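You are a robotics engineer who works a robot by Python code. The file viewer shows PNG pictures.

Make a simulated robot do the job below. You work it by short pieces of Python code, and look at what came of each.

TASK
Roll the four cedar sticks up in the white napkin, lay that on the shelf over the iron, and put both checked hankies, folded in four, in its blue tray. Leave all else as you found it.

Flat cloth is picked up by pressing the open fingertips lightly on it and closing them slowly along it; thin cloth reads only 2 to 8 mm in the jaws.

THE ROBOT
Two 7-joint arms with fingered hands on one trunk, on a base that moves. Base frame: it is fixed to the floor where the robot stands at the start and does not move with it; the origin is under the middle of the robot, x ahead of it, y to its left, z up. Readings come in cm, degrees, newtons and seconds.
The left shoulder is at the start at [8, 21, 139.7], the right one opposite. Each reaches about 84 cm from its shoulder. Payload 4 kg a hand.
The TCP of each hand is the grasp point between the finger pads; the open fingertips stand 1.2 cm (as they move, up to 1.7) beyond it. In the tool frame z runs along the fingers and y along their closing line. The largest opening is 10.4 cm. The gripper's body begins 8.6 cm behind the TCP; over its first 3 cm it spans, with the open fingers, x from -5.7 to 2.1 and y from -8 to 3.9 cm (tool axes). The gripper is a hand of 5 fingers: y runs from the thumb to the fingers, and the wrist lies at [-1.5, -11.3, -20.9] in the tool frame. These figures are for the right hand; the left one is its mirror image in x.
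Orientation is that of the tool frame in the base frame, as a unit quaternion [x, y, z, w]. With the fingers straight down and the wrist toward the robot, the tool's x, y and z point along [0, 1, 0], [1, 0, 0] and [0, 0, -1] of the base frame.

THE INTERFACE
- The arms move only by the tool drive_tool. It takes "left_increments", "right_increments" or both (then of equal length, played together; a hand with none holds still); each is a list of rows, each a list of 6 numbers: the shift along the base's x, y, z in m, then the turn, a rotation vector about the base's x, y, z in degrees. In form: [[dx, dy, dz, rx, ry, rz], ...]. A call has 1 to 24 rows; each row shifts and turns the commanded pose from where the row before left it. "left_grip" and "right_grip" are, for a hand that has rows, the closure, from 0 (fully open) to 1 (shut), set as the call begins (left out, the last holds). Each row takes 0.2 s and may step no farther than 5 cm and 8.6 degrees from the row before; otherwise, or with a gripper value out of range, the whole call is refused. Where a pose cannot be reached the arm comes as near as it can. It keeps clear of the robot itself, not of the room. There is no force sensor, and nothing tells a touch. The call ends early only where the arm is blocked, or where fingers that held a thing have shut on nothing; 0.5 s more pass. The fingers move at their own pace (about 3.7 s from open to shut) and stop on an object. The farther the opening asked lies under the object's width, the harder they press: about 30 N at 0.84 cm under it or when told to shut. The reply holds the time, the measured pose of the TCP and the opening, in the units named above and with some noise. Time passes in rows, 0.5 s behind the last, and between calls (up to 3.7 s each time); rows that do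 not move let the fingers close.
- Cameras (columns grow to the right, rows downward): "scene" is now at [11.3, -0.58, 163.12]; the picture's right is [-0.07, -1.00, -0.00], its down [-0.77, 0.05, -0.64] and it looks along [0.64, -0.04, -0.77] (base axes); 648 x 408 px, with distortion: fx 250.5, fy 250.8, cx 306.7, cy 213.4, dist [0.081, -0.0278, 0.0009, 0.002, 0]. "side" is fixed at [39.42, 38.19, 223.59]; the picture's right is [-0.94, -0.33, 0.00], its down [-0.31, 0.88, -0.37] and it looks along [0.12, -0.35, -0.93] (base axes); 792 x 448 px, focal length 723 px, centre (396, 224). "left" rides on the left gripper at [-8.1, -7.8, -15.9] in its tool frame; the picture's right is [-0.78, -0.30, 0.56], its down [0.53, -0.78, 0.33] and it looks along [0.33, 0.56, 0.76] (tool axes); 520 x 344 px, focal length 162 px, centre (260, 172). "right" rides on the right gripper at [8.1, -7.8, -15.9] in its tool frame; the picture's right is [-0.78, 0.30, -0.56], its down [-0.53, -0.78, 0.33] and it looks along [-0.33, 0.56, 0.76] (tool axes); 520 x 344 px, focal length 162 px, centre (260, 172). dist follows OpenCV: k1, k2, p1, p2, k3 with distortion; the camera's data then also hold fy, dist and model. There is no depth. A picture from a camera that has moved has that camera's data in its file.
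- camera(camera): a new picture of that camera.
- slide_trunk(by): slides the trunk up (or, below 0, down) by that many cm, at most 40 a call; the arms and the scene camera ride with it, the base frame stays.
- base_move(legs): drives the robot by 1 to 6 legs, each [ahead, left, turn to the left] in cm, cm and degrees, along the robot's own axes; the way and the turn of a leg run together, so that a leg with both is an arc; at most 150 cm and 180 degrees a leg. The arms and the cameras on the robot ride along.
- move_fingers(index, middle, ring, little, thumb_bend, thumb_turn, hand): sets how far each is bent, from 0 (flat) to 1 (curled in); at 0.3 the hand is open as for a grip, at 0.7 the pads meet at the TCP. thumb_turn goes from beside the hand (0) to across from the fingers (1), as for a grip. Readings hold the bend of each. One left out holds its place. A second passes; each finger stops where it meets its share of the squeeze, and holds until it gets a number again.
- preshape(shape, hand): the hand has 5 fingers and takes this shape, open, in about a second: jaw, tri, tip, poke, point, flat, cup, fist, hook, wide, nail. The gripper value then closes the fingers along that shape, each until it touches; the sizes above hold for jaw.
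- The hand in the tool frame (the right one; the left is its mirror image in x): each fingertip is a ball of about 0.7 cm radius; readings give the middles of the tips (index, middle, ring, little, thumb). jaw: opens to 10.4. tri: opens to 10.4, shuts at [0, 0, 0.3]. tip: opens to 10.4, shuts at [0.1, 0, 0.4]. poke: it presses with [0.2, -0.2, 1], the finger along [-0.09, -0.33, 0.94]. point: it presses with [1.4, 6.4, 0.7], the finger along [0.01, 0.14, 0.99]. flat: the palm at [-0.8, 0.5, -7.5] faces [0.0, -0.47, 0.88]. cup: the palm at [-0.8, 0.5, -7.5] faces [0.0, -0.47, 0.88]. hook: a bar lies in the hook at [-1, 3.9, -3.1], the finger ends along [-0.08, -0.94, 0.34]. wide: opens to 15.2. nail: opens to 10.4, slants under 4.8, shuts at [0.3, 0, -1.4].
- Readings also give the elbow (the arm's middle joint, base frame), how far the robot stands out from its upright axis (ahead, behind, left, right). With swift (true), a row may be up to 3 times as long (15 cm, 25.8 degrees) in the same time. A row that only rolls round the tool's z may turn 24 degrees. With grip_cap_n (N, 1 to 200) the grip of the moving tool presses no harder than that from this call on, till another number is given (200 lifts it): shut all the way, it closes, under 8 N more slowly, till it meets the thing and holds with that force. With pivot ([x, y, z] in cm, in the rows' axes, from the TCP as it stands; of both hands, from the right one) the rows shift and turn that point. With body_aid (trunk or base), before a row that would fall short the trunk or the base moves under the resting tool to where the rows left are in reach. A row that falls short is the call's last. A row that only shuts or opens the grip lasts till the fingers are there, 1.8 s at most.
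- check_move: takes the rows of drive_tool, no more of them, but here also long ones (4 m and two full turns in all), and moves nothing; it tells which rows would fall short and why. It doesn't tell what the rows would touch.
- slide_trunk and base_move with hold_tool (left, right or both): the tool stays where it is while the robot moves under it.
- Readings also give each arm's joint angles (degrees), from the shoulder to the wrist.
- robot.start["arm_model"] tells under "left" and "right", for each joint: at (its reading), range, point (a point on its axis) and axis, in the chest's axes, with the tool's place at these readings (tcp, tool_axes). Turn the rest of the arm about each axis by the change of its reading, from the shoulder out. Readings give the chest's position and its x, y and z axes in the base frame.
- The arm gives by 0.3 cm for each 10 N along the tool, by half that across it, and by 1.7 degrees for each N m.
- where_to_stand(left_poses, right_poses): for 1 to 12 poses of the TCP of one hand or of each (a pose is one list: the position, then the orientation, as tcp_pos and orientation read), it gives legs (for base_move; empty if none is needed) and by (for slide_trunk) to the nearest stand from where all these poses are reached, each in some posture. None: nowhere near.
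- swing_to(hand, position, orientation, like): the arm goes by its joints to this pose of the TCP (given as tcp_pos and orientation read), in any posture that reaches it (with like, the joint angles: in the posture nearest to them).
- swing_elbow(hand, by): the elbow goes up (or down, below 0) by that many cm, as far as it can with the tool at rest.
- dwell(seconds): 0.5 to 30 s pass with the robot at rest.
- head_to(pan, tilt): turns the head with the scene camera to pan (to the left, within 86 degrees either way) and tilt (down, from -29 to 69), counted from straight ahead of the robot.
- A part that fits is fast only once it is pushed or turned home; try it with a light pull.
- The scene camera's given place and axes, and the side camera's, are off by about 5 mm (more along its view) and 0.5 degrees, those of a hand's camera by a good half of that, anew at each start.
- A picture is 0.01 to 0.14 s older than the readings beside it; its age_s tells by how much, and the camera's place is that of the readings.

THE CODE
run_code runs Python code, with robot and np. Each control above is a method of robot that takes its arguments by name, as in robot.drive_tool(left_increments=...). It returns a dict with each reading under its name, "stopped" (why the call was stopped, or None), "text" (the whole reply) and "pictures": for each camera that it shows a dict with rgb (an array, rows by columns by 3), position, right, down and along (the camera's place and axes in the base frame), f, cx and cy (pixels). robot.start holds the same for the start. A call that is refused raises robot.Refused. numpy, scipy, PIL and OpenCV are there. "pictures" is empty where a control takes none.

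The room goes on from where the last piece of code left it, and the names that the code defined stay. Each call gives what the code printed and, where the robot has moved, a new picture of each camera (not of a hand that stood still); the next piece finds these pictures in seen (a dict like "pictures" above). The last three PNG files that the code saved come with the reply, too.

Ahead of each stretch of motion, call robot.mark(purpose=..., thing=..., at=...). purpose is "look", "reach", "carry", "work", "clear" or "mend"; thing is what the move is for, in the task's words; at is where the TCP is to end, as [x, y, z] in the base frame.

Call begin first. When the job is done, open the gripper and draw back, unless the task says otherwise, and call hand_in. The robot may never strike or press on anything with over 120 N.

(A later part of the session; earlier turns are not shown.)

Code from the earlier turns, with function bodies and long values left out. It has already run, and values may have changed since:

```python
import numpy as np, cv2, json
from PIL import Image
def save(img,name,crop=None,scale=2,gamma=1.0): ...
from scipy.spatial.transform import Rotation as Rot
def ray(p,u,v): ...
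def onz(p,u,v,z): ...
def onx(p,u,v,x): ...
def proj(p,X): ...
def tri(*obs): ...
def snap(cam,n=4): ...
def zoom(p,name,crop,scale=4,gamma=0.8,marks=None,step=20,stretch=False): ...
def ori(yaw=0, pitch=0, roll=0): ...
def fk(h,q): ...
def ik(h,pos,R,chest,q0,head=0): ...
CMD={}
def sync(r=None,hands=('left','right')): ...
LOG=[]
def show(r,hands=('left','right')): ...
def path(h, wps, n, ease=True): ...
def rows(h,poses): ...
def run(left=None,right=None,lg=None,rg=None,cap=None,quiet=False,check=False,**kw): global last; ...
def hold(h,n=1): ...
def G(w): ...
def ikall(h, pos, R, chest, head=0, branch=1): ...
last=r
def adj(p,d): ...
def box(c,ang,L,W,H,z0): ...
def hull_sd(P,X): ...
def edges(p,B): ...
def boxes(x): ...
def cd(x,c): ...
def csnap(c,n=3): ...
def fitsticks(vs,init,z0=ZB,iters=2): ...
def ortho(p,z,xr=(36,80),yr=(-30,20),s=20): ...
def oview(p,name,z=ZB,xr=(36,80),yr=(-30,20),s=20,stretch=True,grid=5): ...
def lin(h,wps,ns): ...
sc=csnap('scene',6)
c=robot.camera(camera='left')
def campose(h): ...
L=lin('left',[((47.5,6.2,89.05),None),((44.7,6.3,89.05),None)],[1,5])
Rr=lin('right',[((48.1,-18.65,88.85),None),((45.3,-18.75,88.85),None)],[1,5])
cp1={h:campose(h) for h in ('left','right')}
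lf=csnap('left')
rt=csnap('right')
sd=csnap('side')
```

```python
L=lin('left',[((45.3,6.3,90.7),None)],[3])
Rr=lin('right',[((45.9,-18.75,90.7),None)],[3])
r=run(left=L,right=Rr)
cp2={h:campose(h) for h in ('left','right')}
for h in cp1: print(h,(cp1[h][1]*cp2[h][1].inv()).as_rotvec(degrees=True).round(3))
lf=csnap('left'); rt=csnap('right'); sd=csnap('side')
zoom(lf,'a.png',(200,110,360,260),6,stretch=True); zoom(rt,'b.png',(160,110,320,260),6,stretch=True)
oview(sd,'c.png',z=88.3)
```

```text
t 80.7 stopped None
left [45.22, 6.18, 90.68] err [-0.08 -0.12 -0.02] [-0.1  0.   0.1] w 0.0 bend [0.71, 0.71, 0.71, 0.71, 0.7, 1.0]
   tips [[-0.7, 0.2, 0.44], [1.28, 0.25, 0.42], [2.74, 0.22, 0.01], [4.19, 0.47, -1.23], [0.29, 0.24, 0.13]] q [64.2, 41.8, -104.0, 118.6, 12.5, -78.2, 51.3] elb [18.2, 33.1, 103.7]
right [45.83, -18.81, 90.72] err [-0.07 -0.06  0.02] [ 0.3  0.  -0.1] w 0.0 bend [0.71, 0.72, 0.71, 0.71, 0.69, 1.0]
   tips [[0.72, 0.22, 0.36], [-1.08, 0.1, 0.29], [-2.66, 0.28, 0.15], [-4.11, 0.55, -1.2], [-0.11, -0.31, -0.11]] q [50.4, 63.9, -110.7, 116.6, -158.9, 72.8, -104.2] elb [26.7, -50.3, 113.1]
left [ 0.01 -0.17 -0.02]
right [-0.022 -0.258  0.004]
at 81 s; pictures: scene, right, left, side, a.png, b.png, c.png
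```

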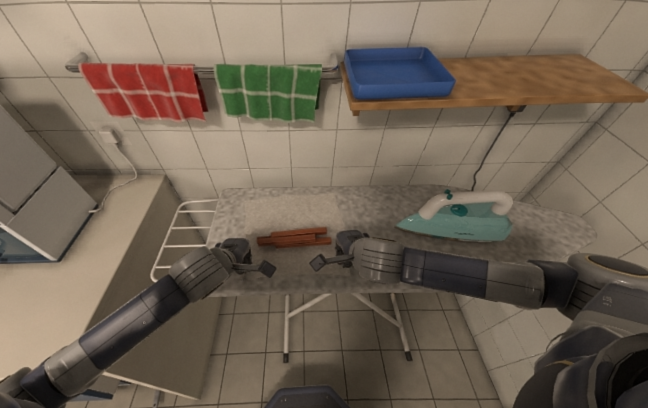

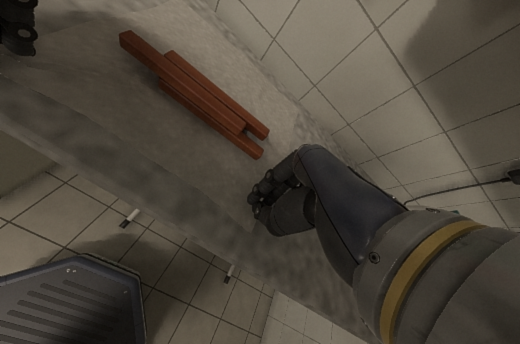

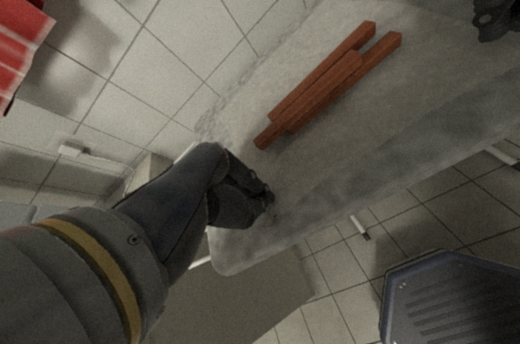

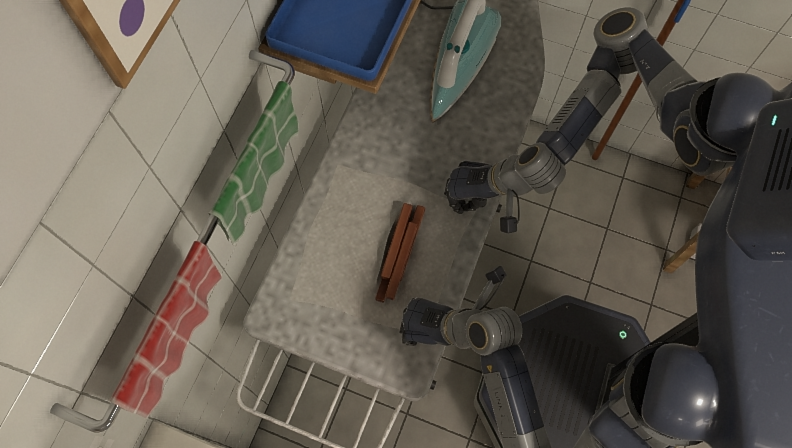

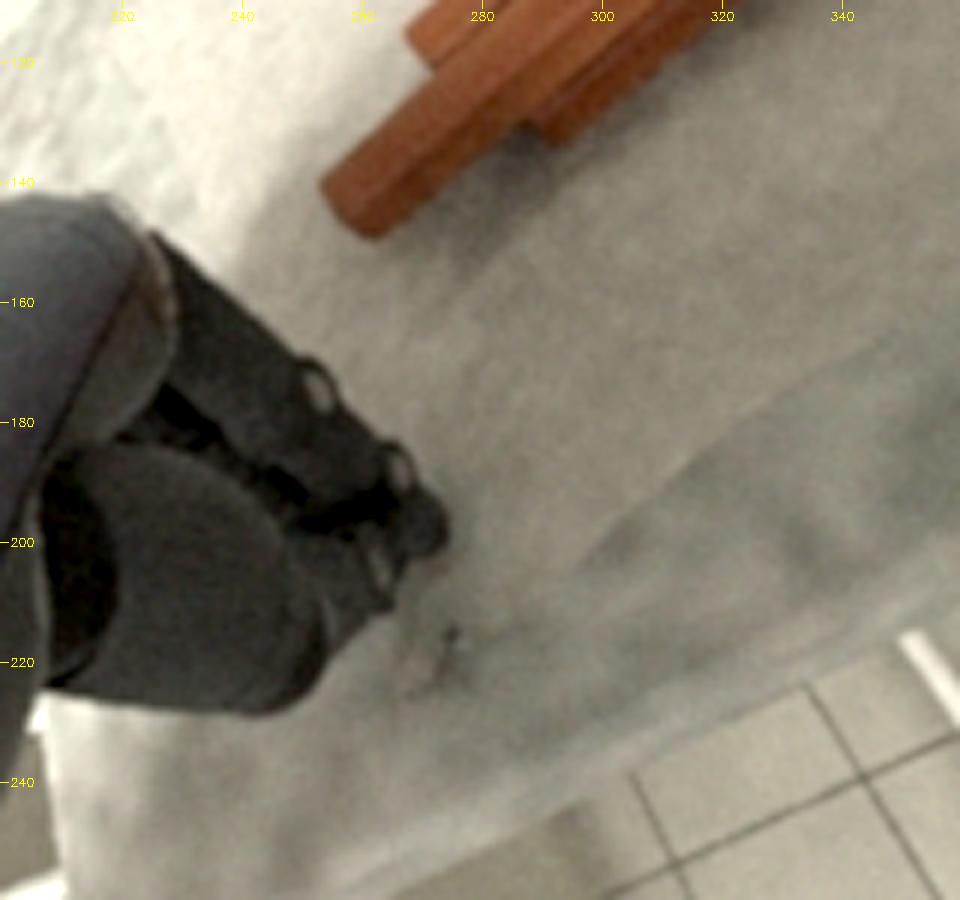

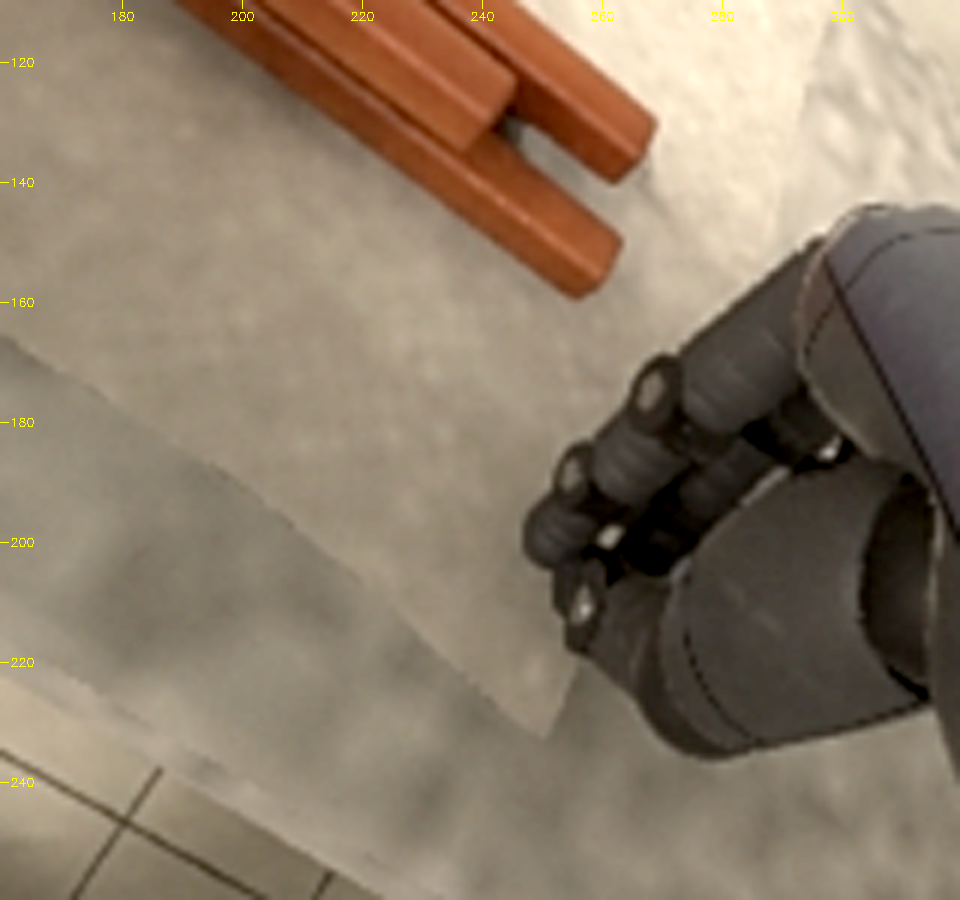

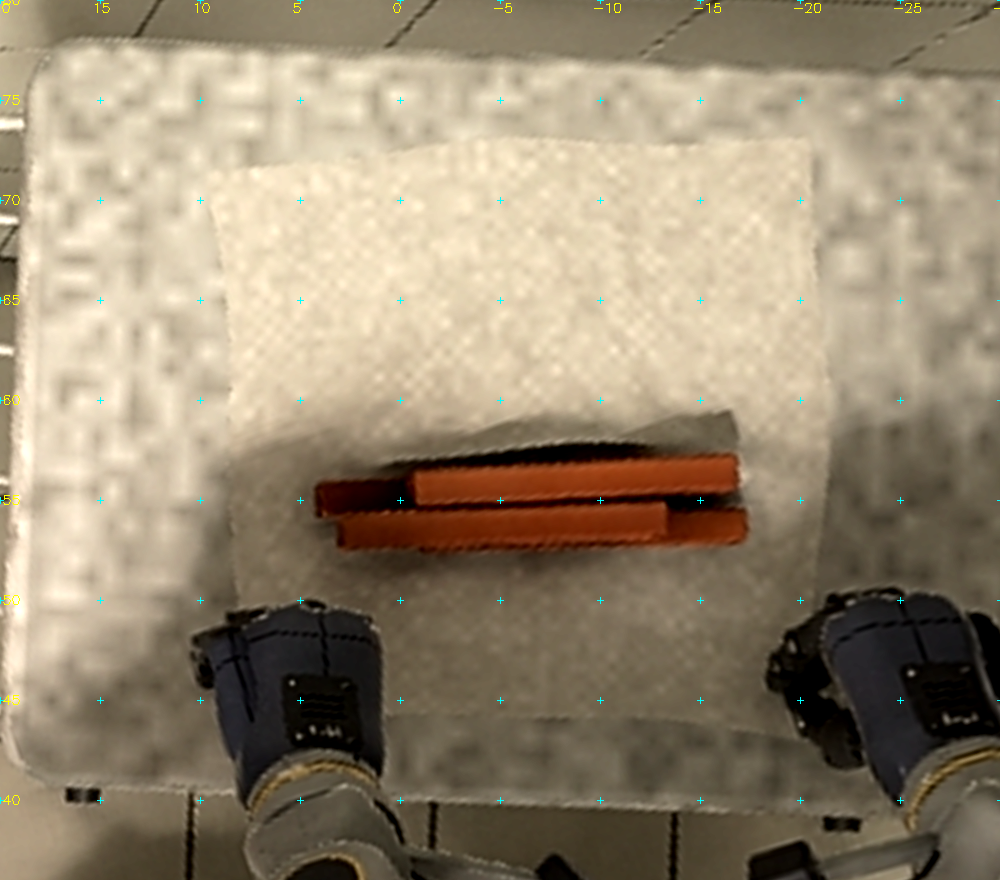

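```python
robot.mark(purpose='mend',thing='white napkin: pinch the near edge again',at=[46.7,5.8,89.1])
L=lin('left',[((46.8,5.8,90.3),ori(-4,-1)),((46.8,5.8,89.7),None)],[5,2])
Rr=lin('right',[((46.6,-18.6,90.3),ori(4,-1)),((46.6,-18.6,89.7),None)],[5,2])
r=run(left=L,right=Rr,lg=G(4.1),rg=G(4.1))
cp1={h:campose(h) for h in ('left','right')}
lf=csnap('left'); rt=csnap('right')
zoom(lf,'a.png',(200,110,360,260),6,stretch=True); zoom(rt,'b.png',(160,110,320,260),6,stretch=True)
a=oview(lf,None,z=88.05,xr=(38,60),yr=(-10,14),s=25); b=oview(rt,None,z=88.05,xr=(38,60),yr=(-26,-2),s=25)
Image.fromarray(np.hstack([a,b])).save('c.png')
```

```text
t 83.2 stopped None
left [46.75, 5.74, 89.63] err [-0.05 -0.06 -0.07] [-0.1 -0.1  0.1] w 4.02 bend [0.55, 0.55, 0.54, 0.54, 0.55, 1.0]
   tips [[-0.67, 2.7, 0.38], [1.12, 2.66, 0.4], [2.83, 2.78, 0.08], [4.27, 3.01, -1.18], [0.17, -2.9, 0.28]] q [59.8, 41.5, -100.3, 113.9, 14.1, -77.5, 50.2] elb [19.5, 32.3, 103.4]
right [46.53, -18.64, 89.67] err [-0.07 -0.04 -0.03] [ 0.   0.3 -0.1] w 4.16 bend [0.54, 0.54, 0.54, 0.54, 0.53, 1.0]
   tips [[0.6, 2.63, 0.48], [-1.05, 2.74, 0.35], [-2.62, 2.74, 0.01], [-4.29, 3.0, -1.21], [0.0, -2.88, 0.28]] q [48.8, 63.1, -109.6, 113.3, -156.9, 72.1, -106.0] elb [27.2, -49.7, 112.7]
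at 83 s; pictures: scene, right, left, side, a.png, b.png, c.png
```

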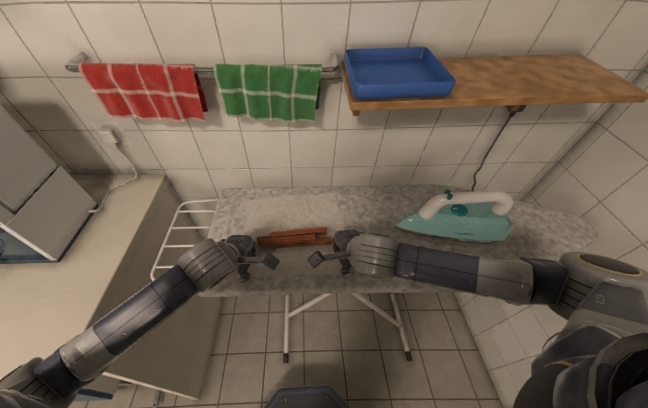

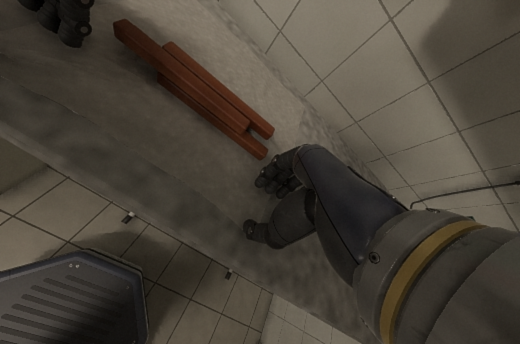

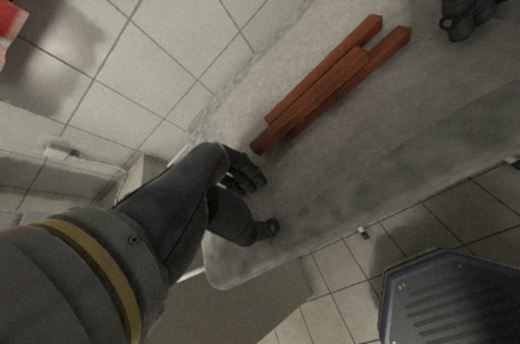

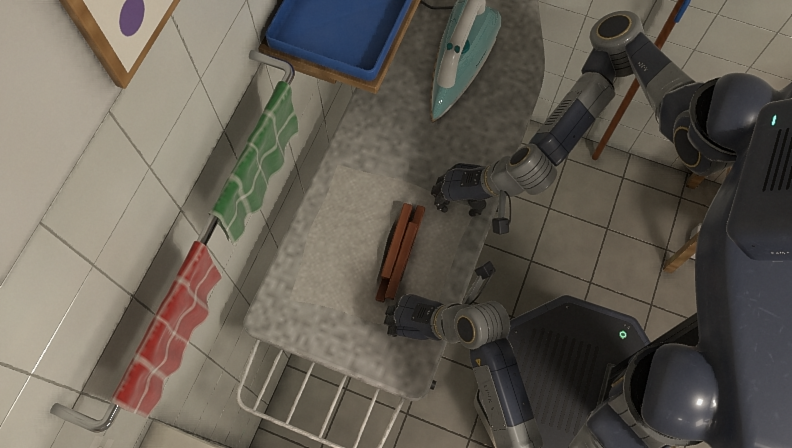

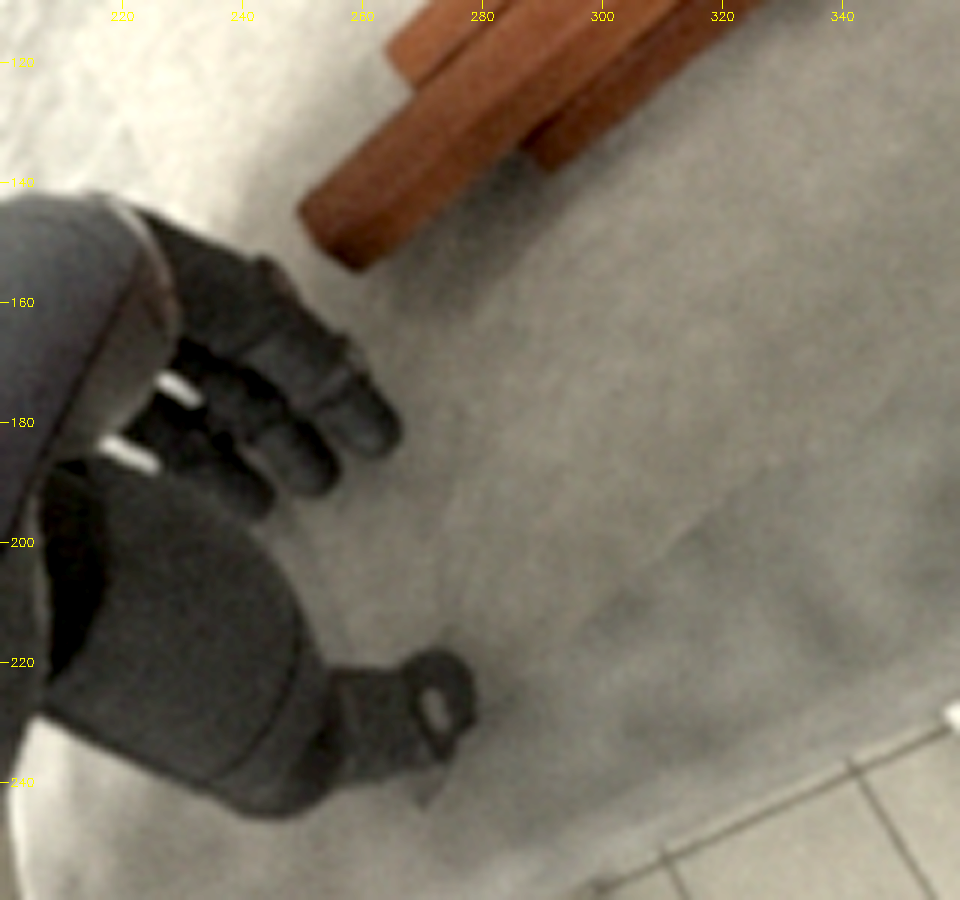

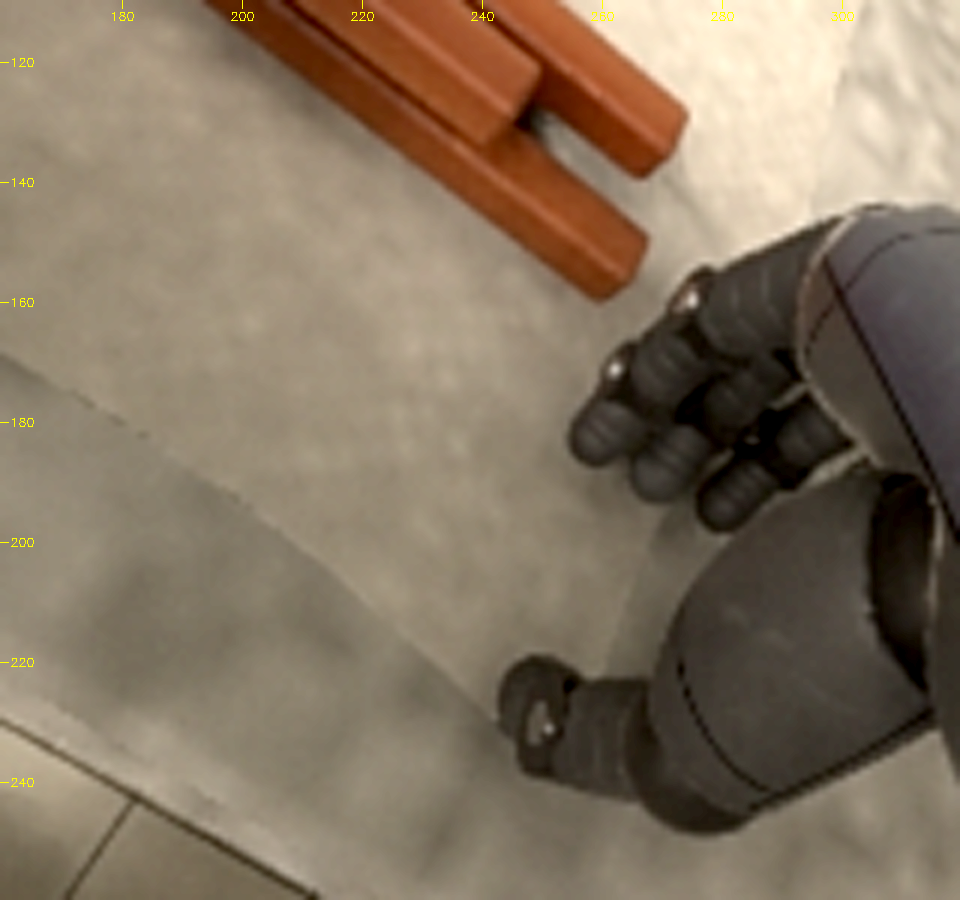

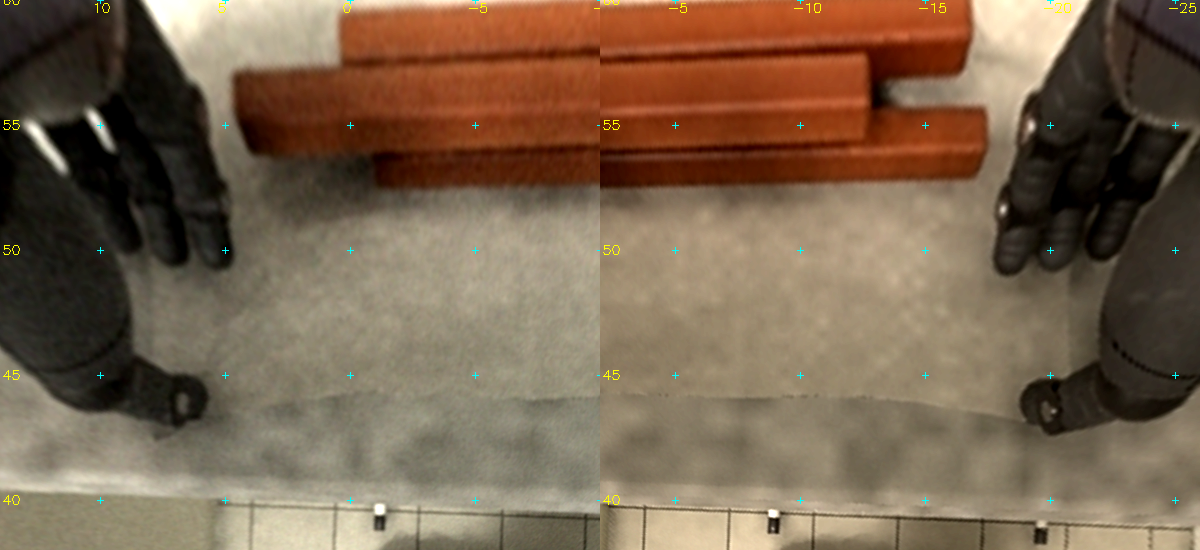

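```python
e0={h:np.array(last[h+'_tcp_pos'])-CMD[h][0] for h in CMD}
L=lin('left',[((46.85,5.8,88.88),None)],[2]); Rr=lin('right',[((46.7,-18.6,88.88),None)],[2])
r=run(left=L,right=Rr)
def cop(h,c1,cmd_dp,e0):
    c2=campose(h); dr=(c2[1]*c1[1].inv()).as_rotvec(degrees=True)
    e=np.array(last[h+'_tcp_pos'])-CMD[h][0]-e0; F=e[2]/0.03
    print(h,'drot',dr.round(3),'F',F.round(1),'cop x',round(-dr[1]/1.7/max(F,.1)*100,2),'cop y',round(dr[0]/1.7/max(F,.1)*100,2))
for h in CMD: cop(h,cp1[h],None,e0[h])
```

```text
t 84.1 stopped None
left [46.8, 5.68, 89.18] err [-0.05 -0.12  0.3 ] [-0.2 -0.3  0.1] w 4.05 bend [0.55, 0.55, 0.54, 0.54, 0.55, 1.0]
   tips [[-0.67, 2.7, 0.38], [1.12, 2.66, 0.4], [2.83, 2.78, 0.08], [4.27, 3.01, -1.18], [0.17, -2.9, 0.28]] q [60.2, 41.0, -100.9, 113.1, 13.4, -76.3, 50.2] elb [19.3, 32.2, 103.3]
right [46.61, -18.61, 89.16] err [-0.09 -0.01  0.28] [ 0.  -0.2 -0.1] w 4.16 bend [0.55, 0.55, 0.54, 0.54, 0.53, 1.0]
   tips [[0.6, 2.63, 0.48], [-1.18, 2.7, 0.42], [-2.62, 2.74, 0.01], [-4.29, 3.0, -1.21], [0.0, -2.88, 0.28]] q [48.9, 62.5, -110.5, 112.5, -158.2, 71.1, -105.6] elb [27.1, -49.6, 112.5]
left drot [-0.133 -0.294 -0.01 ] F 12.3 cop x 1.4 cop y -0.63
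right drot [ 0.072 -0.474 -0.008] F 10.3 cop x 2.7 cop y 0.41
at 84 s; pictures: scene, right, left, side
```

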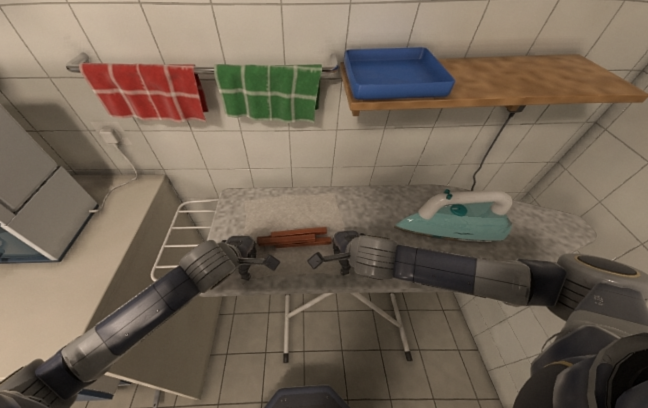

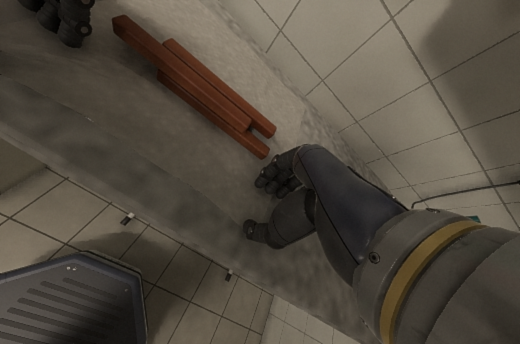

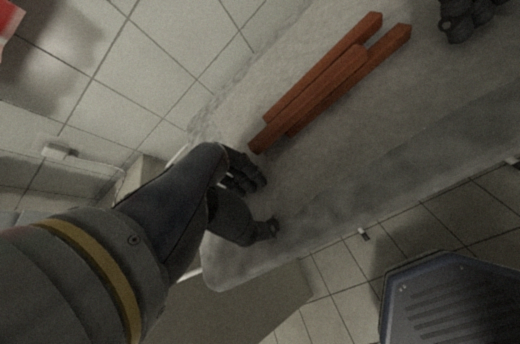

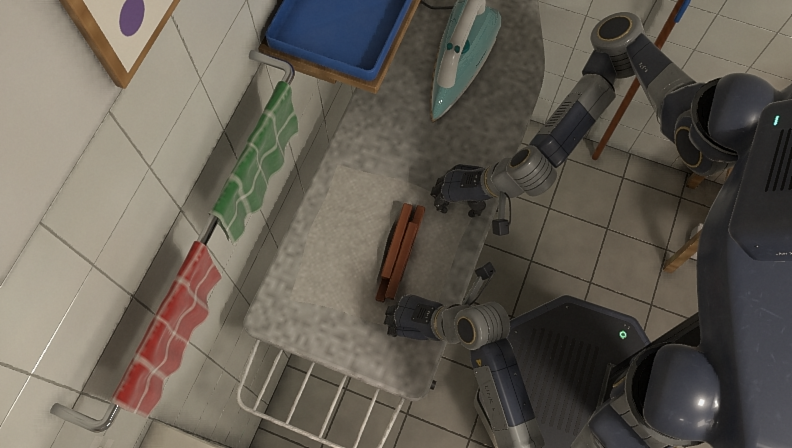

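```python
ref={h:(cp1[h][1],CMD[h][1],e0[h]) for h in CMD}
def cop2(h):
    c2=campose(h); Rc,Rcmd,e0_=ref[h]
    exp=CMD[h][1]*Rcmd.inv()*Rc
    dr=(c2[1]*exp.inv()).as_rotvec(degrees=True)
    e=np.array(last[h+'_tcp_pos'])-CMD[h][0]-e0_; F=e[2]/0.03
    print(h,'drot',dr.round(3),'F',F.round(1),'Fx',(e[0]/.015).round(1),'cop x',round(-dr[1]/1.7/max(F,.1)*100,2),'cop y',round(dr[0]/1.7/max(F,.1)*100,2))
L=lin('left',[((46.85,5.8,88.92),ori(-4,-0.6))],[1]); Rr=lin('right',[((46.7,-18.6,88.88),ori(4,-0.1))],[1])
r=run(left=L,right=Rr)
for h in CMD: cop2(h)
```

```text
t 84.8 stopped None
left [46.82, 5.73, 89.21] err [-0.03 -0.07  0.29] [-0.2 -0.3  0.1] w 4.08 bend [0.55, 0.54, 0.54, 0.54, 0.53, 1.0]
   tips [[-0.6, 2.63, 0.46], [0.99, 2.66, 0.4], [2.83, 2.78, 0.08], [4.27, 3.01, -1.18], [0.06, -2.8, 0.2]] q [60.4, 41.0, -101.1, 113.2, 13.1, -76.1, 50.3] elb [19.2, 32.3, 103.3]
right [46.57, -18.55, 89.15] err [-0.13  0.05  0.27] [ 0.  -0.1 -0.1] w 4.08 bend [0.55, 0.54, 0.54, 0.54, 0.53, 1.0]
   tips [[0.6, 2.63, 0.48], [-1.18, 2.7, 0.42], [-2.62, 2.74, 0.01], [-4.29, 3.0, -1.21], [0.0, -2.88, 0.28]] q [49.1, 62.3, -111.1, 112.8, -159.7, 71.0, -105.0] elb [27.0, -49.6, 112.4]
left drot [-0.09  -0.199  0.024] F 12.0 Fx 1.3 cop x 0.98 cop y -0.44
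right drot [ 0.026 -0.406  0.058] F 10.0 Fx -4.0 cop x 2.39 cop y 0.15
at 85 s; pictures: scene, side
```

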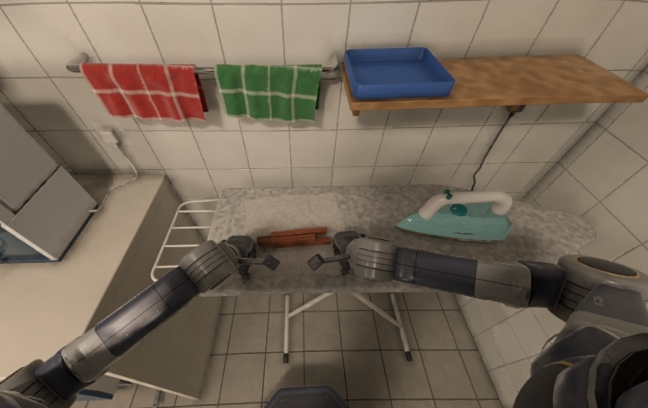

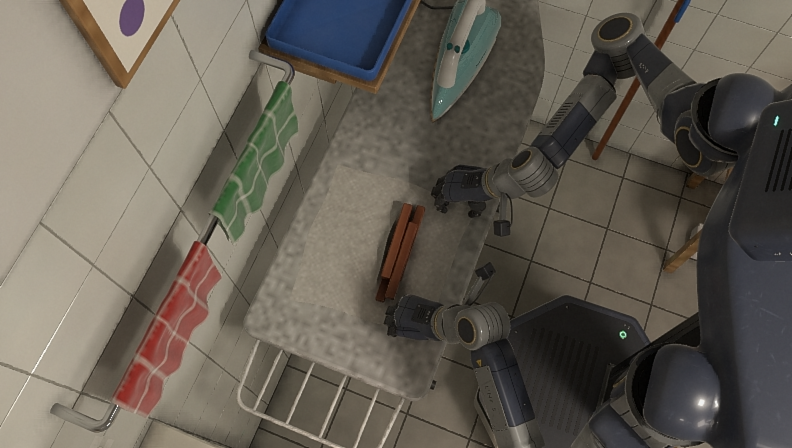

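```python
L=lin('left',[((47.55,5.75,88.92),ori(-4,-0.5))],[3]); Rr=lin('right',[((46.75,-18.6,88.88),ori(4,0.7)),((47.4,-18.55,88.88),None)],[1,2])
r=run(left=L,right=Rr,lg=G(2.5),rg=G(2.5))
for h in CMD: cop2(h)
def both(name='a.png',n=3):
    global lf,rt
    lf=csnap('left',n); rt=csnap('right',n)
    zoom(lf,'_l.png',(205,130,335,250),6,stretch=True); zoom(rt,'_r.png',(185,130,315,250),6,stretch=True)
    Image.fromarray(np.hstack([np.array(Image.open('_l.png')),np.array(Image.open('_r.png'))])).save(name)
    import os; os.remove('_l.png'); os.remove('_r.png')
both()
```

```text
t 85.9 stopped None
left [47.55, 5.62, 88.98] err [ 0.   -0.13  0.06] [-0.2  0.2  0.1] w 2.13 bend [0.7, 0.66, 0.65, 0.65, 0.84, 1.0]
   tips [[-0.65, 1.06, 0.23], [1.02, 1.34, 0.26], [2.74, 1.43, -0.02], [4.28, 1.57, -1.21], [-0.11, -0.28, -0.21]] q [58.8, 41.2, -99.5, 111.6, 13.9, -75.8, 49.9] elb [19.7, 32.0, 103.3]
right [47.24, -18.56, 89.08] err [-0.16 -0.01  0.2 ] [-0.   0.5 -0. ] w 2.62 bend [0.65, 0.63, 0.64, 0.64, 0.58, 1.0]
   tips [[0.58, 1.37, 0.26], [-1.07, 1.7, 0.3], [-2.75, 1.53, 0.08], [-4.17, 1.75, -1.19], [0.02, -2.02, 0.16]] q [48.6, 62.5, -110.6, 111.9, -159.3, 70.3, -105.2] elb [27.2, -49.6, 112.5]
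left drot [-0.044  0.281 -0.031] F 4.3 Fx 3.3 cop x -3.81 cop y -0.6
right drot [-0.084 -0.347  0.105] F 7.7 Fx -6.0 cop x 2.66 cop y -0.64
at 87 s; pictures: scene, right, left, side, a.png
```

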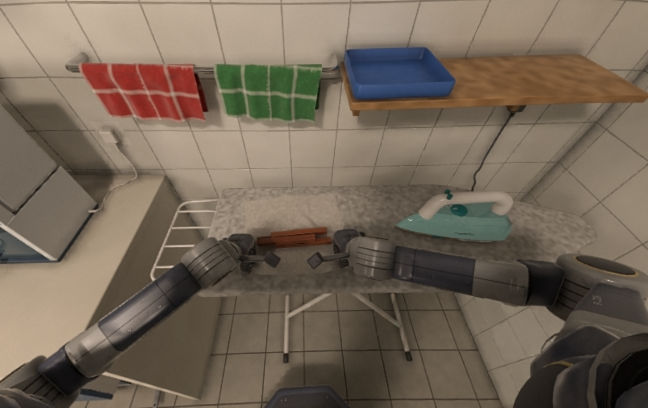

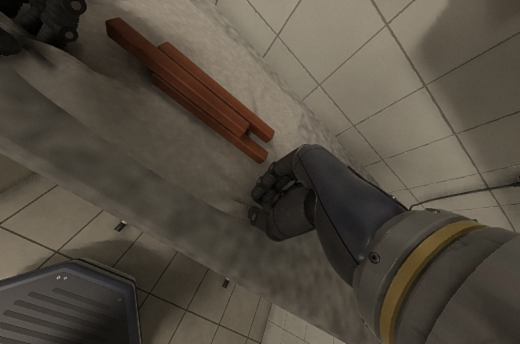

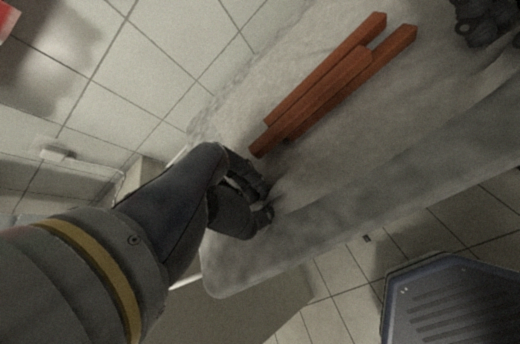

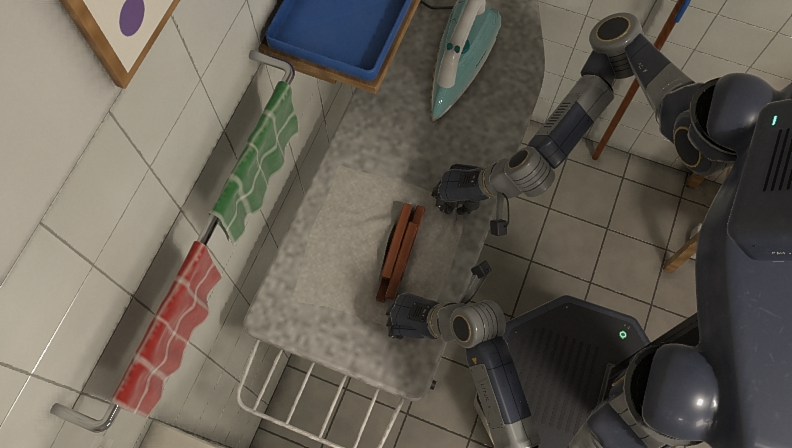

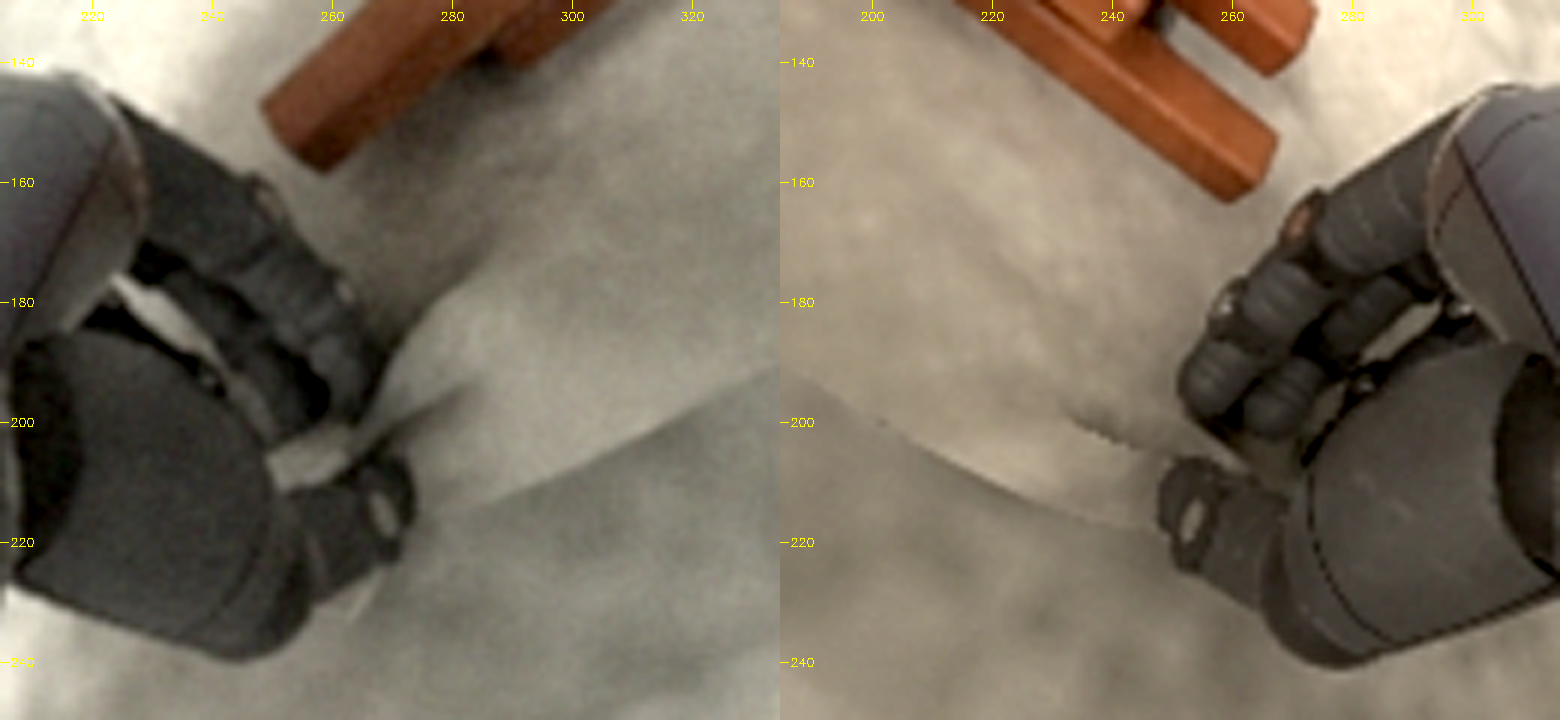

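```python
robot.mark(purpose='work',thing='white napkin: pinch the near edge',at=[48.0,5.7,89.0])
L=lin('left',[((48.1,5.7,88.95),None),(None,None)],[3,2]); Rr=lin('right',[((47.95,-18.5,88.92),None),(None,None)],[3,2])
r=run(left=L,right=Rr,lg=1,rg=1)
both(); sd=csnap('side'); oview(sd,'b.png',z=88.3)
```

```text
t 88.1 stopped None
left [48.05, 5.75, 89.15] err [-0.05  0.05  0.2 ] [-0.2  0.2  0.2] w 0.3 bend [0.69, 0.72, 0.71, 0.71, 0.69, 1.0]
   tips [[-1.12, 0.79, 0.36], [1.12, 0.33, 0.11], [2.75, 0.34, 0.05], [4.25, 0.48, -1.25], [-0.33, -0.28, 0.0]] q [57.9, 41.5, -98.3, 110.9, 14.5, -75.7, 49.5] elb [20.0, 32.0, 103.4]
right [47.88, -18.54, 89.1] err [-0.07 -0.04  0.18] [-0.1 -0.  -0.1] w 0.16 bend [0.7, 0.71, 0.71, 0.71, 0.69, 1.0]
   tips [[0.43, 0.53, 0.35], [-1.18, 0.57, 0.31], [-2.68, 0.08, 0.07], [-4.32, 0.32, -1.19], [-0.1, -0.2, -0.04]] q [48.1, 62.7, -110.2, 110.9, -159.3, 69.7, -105.4] elb [27.4, -49.4, 112.6]
at 91 s; pictures: scene, right, left, side, a.png, b.png
```

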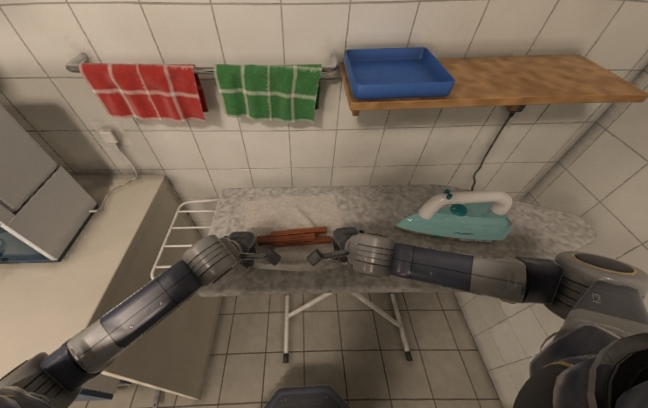

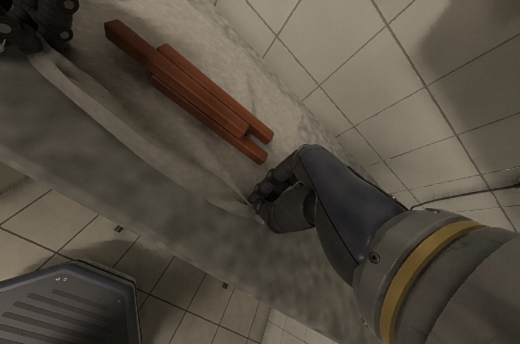

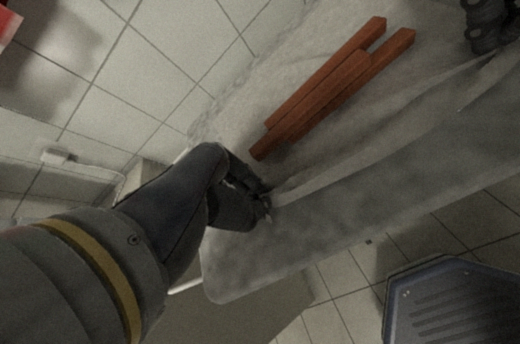

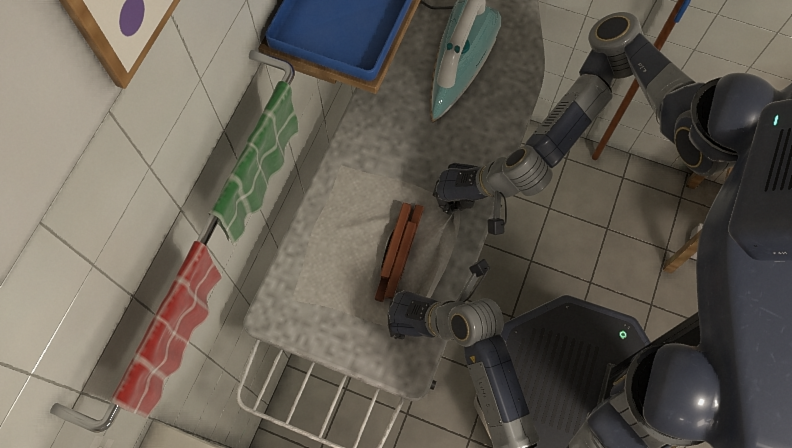

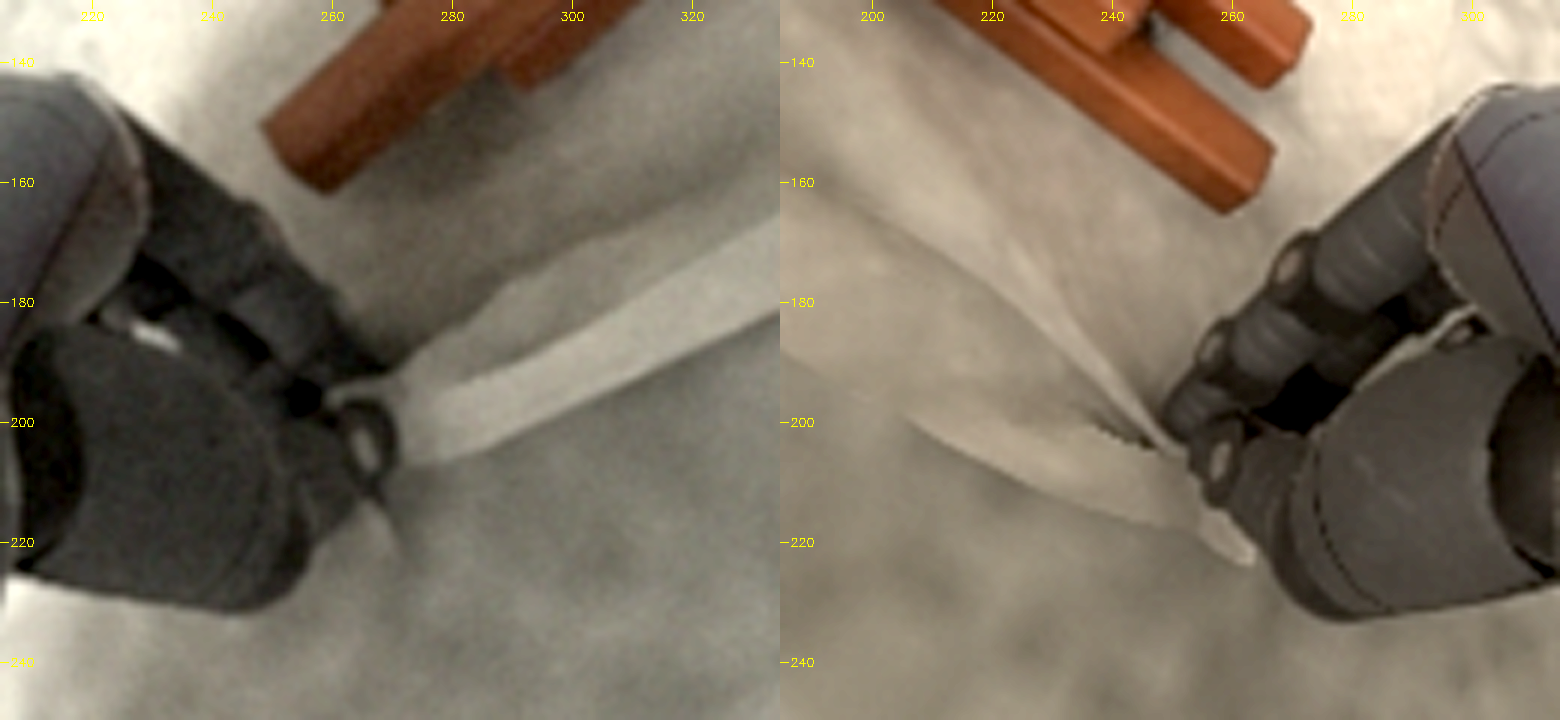

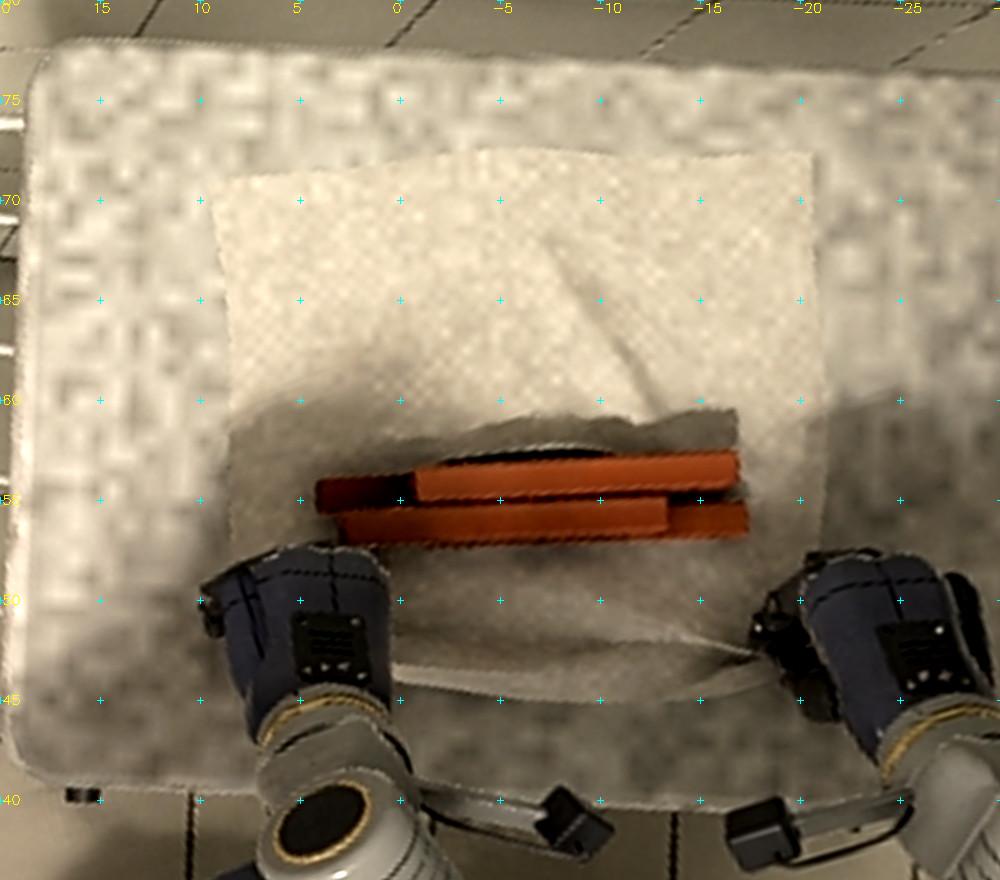

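```python
robot.mark(purpose='work',thing='white napkin: turn the near edge over the cedar sticks',at=[56.3,6.3,92.4])
def pair(wps,n,yl,yr,yawl=-4,yawr=4):
    # wps: (x,z,pitch,spread,dxl)
    L=path('left',[((w[0]+(w[4] if len(w)>4 else 0),yl+w[3],w[1]),ori(yawl,w[2])) for w in wps],n)
    Rr=path('right',[((w[0],yr-w[3],w[1]),ori(yawr,w[2])) for w in wps],n)
    return L,Rr
L,Rr=pair([(48.6,91.0,-4,0.2),(50.3,92.8,-15,0.5),(53.0,93.5,-30,0.6)],[3,3,3],5.7,-18.5)
run(left=L,right=Rr,check=True)
r=run(left=L,right=Rr)
both(); sd=csnap('side'); oview(sd,'b.png',z=90.5)
```

```text
left rows 9 max step 1.03 5.0
right rows 9 max step 1.03 5.0
every row is in reach
left fingertips at the last pose, as now bent (base frame): [[53.5, 5.9, 92.5], [53.2, 7.3, 93.2], [53.2, 9.0, 93.4], [54.1, 10.5, 94.3], [52.7, 6.0, 93.5]]
right fingertips at the last pose, as now bent (base frame): [[52.9, -18.5, 92.9], [53.2, -20.2, 92.8], [53.1, -21.8, 93.4], [54.0, -23.4, 94.4], [52.9, -19.2, 93.6]]
t 93.3 stopped None
left [53.0, 6.21, 93.41] err [ 0.   -0.09 -0.09] [-0.3  0.4 -0.1] w 0.0 bend [0.65, 0.72, 0.71, 0.71, 0.7, 1.0]
   tips [[-0.86, 1.01, 0.45], [1.1, 0.07, 0.12], [2.82, 0.12, 0.01], [4.25, 0.32, -1.16], [-0.34, -0.11, -0.01]] q [29.5, 60.4, -70.1, 79.3, 52.5, -95.8, 36.4] elb [32.5, 28.2, 110.3]
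right [52.94, -19.05, 93.52] err [-0.06  0.05  0.02] [ 0.1  0.3 -0. ] w 0.0 bend [0.7, 0.71, 0.72, 0.71, 0.7, 1.0]
   tips [[0.57, 0.3, 0.34], [-1.04, 0.5, 0.37], [-2.77, 0.07, -0.03], [-4.24, 0.15, -1.14], [-0.07, -0.1, -0.12]] q [30.0, 75.3, -89.2, 78.6, -109.4, 82.8, -135.0] elb [34.9, -44.4, 118.1]
at 95 s; pictures: scene, right, left, side, a.png, b.png
```

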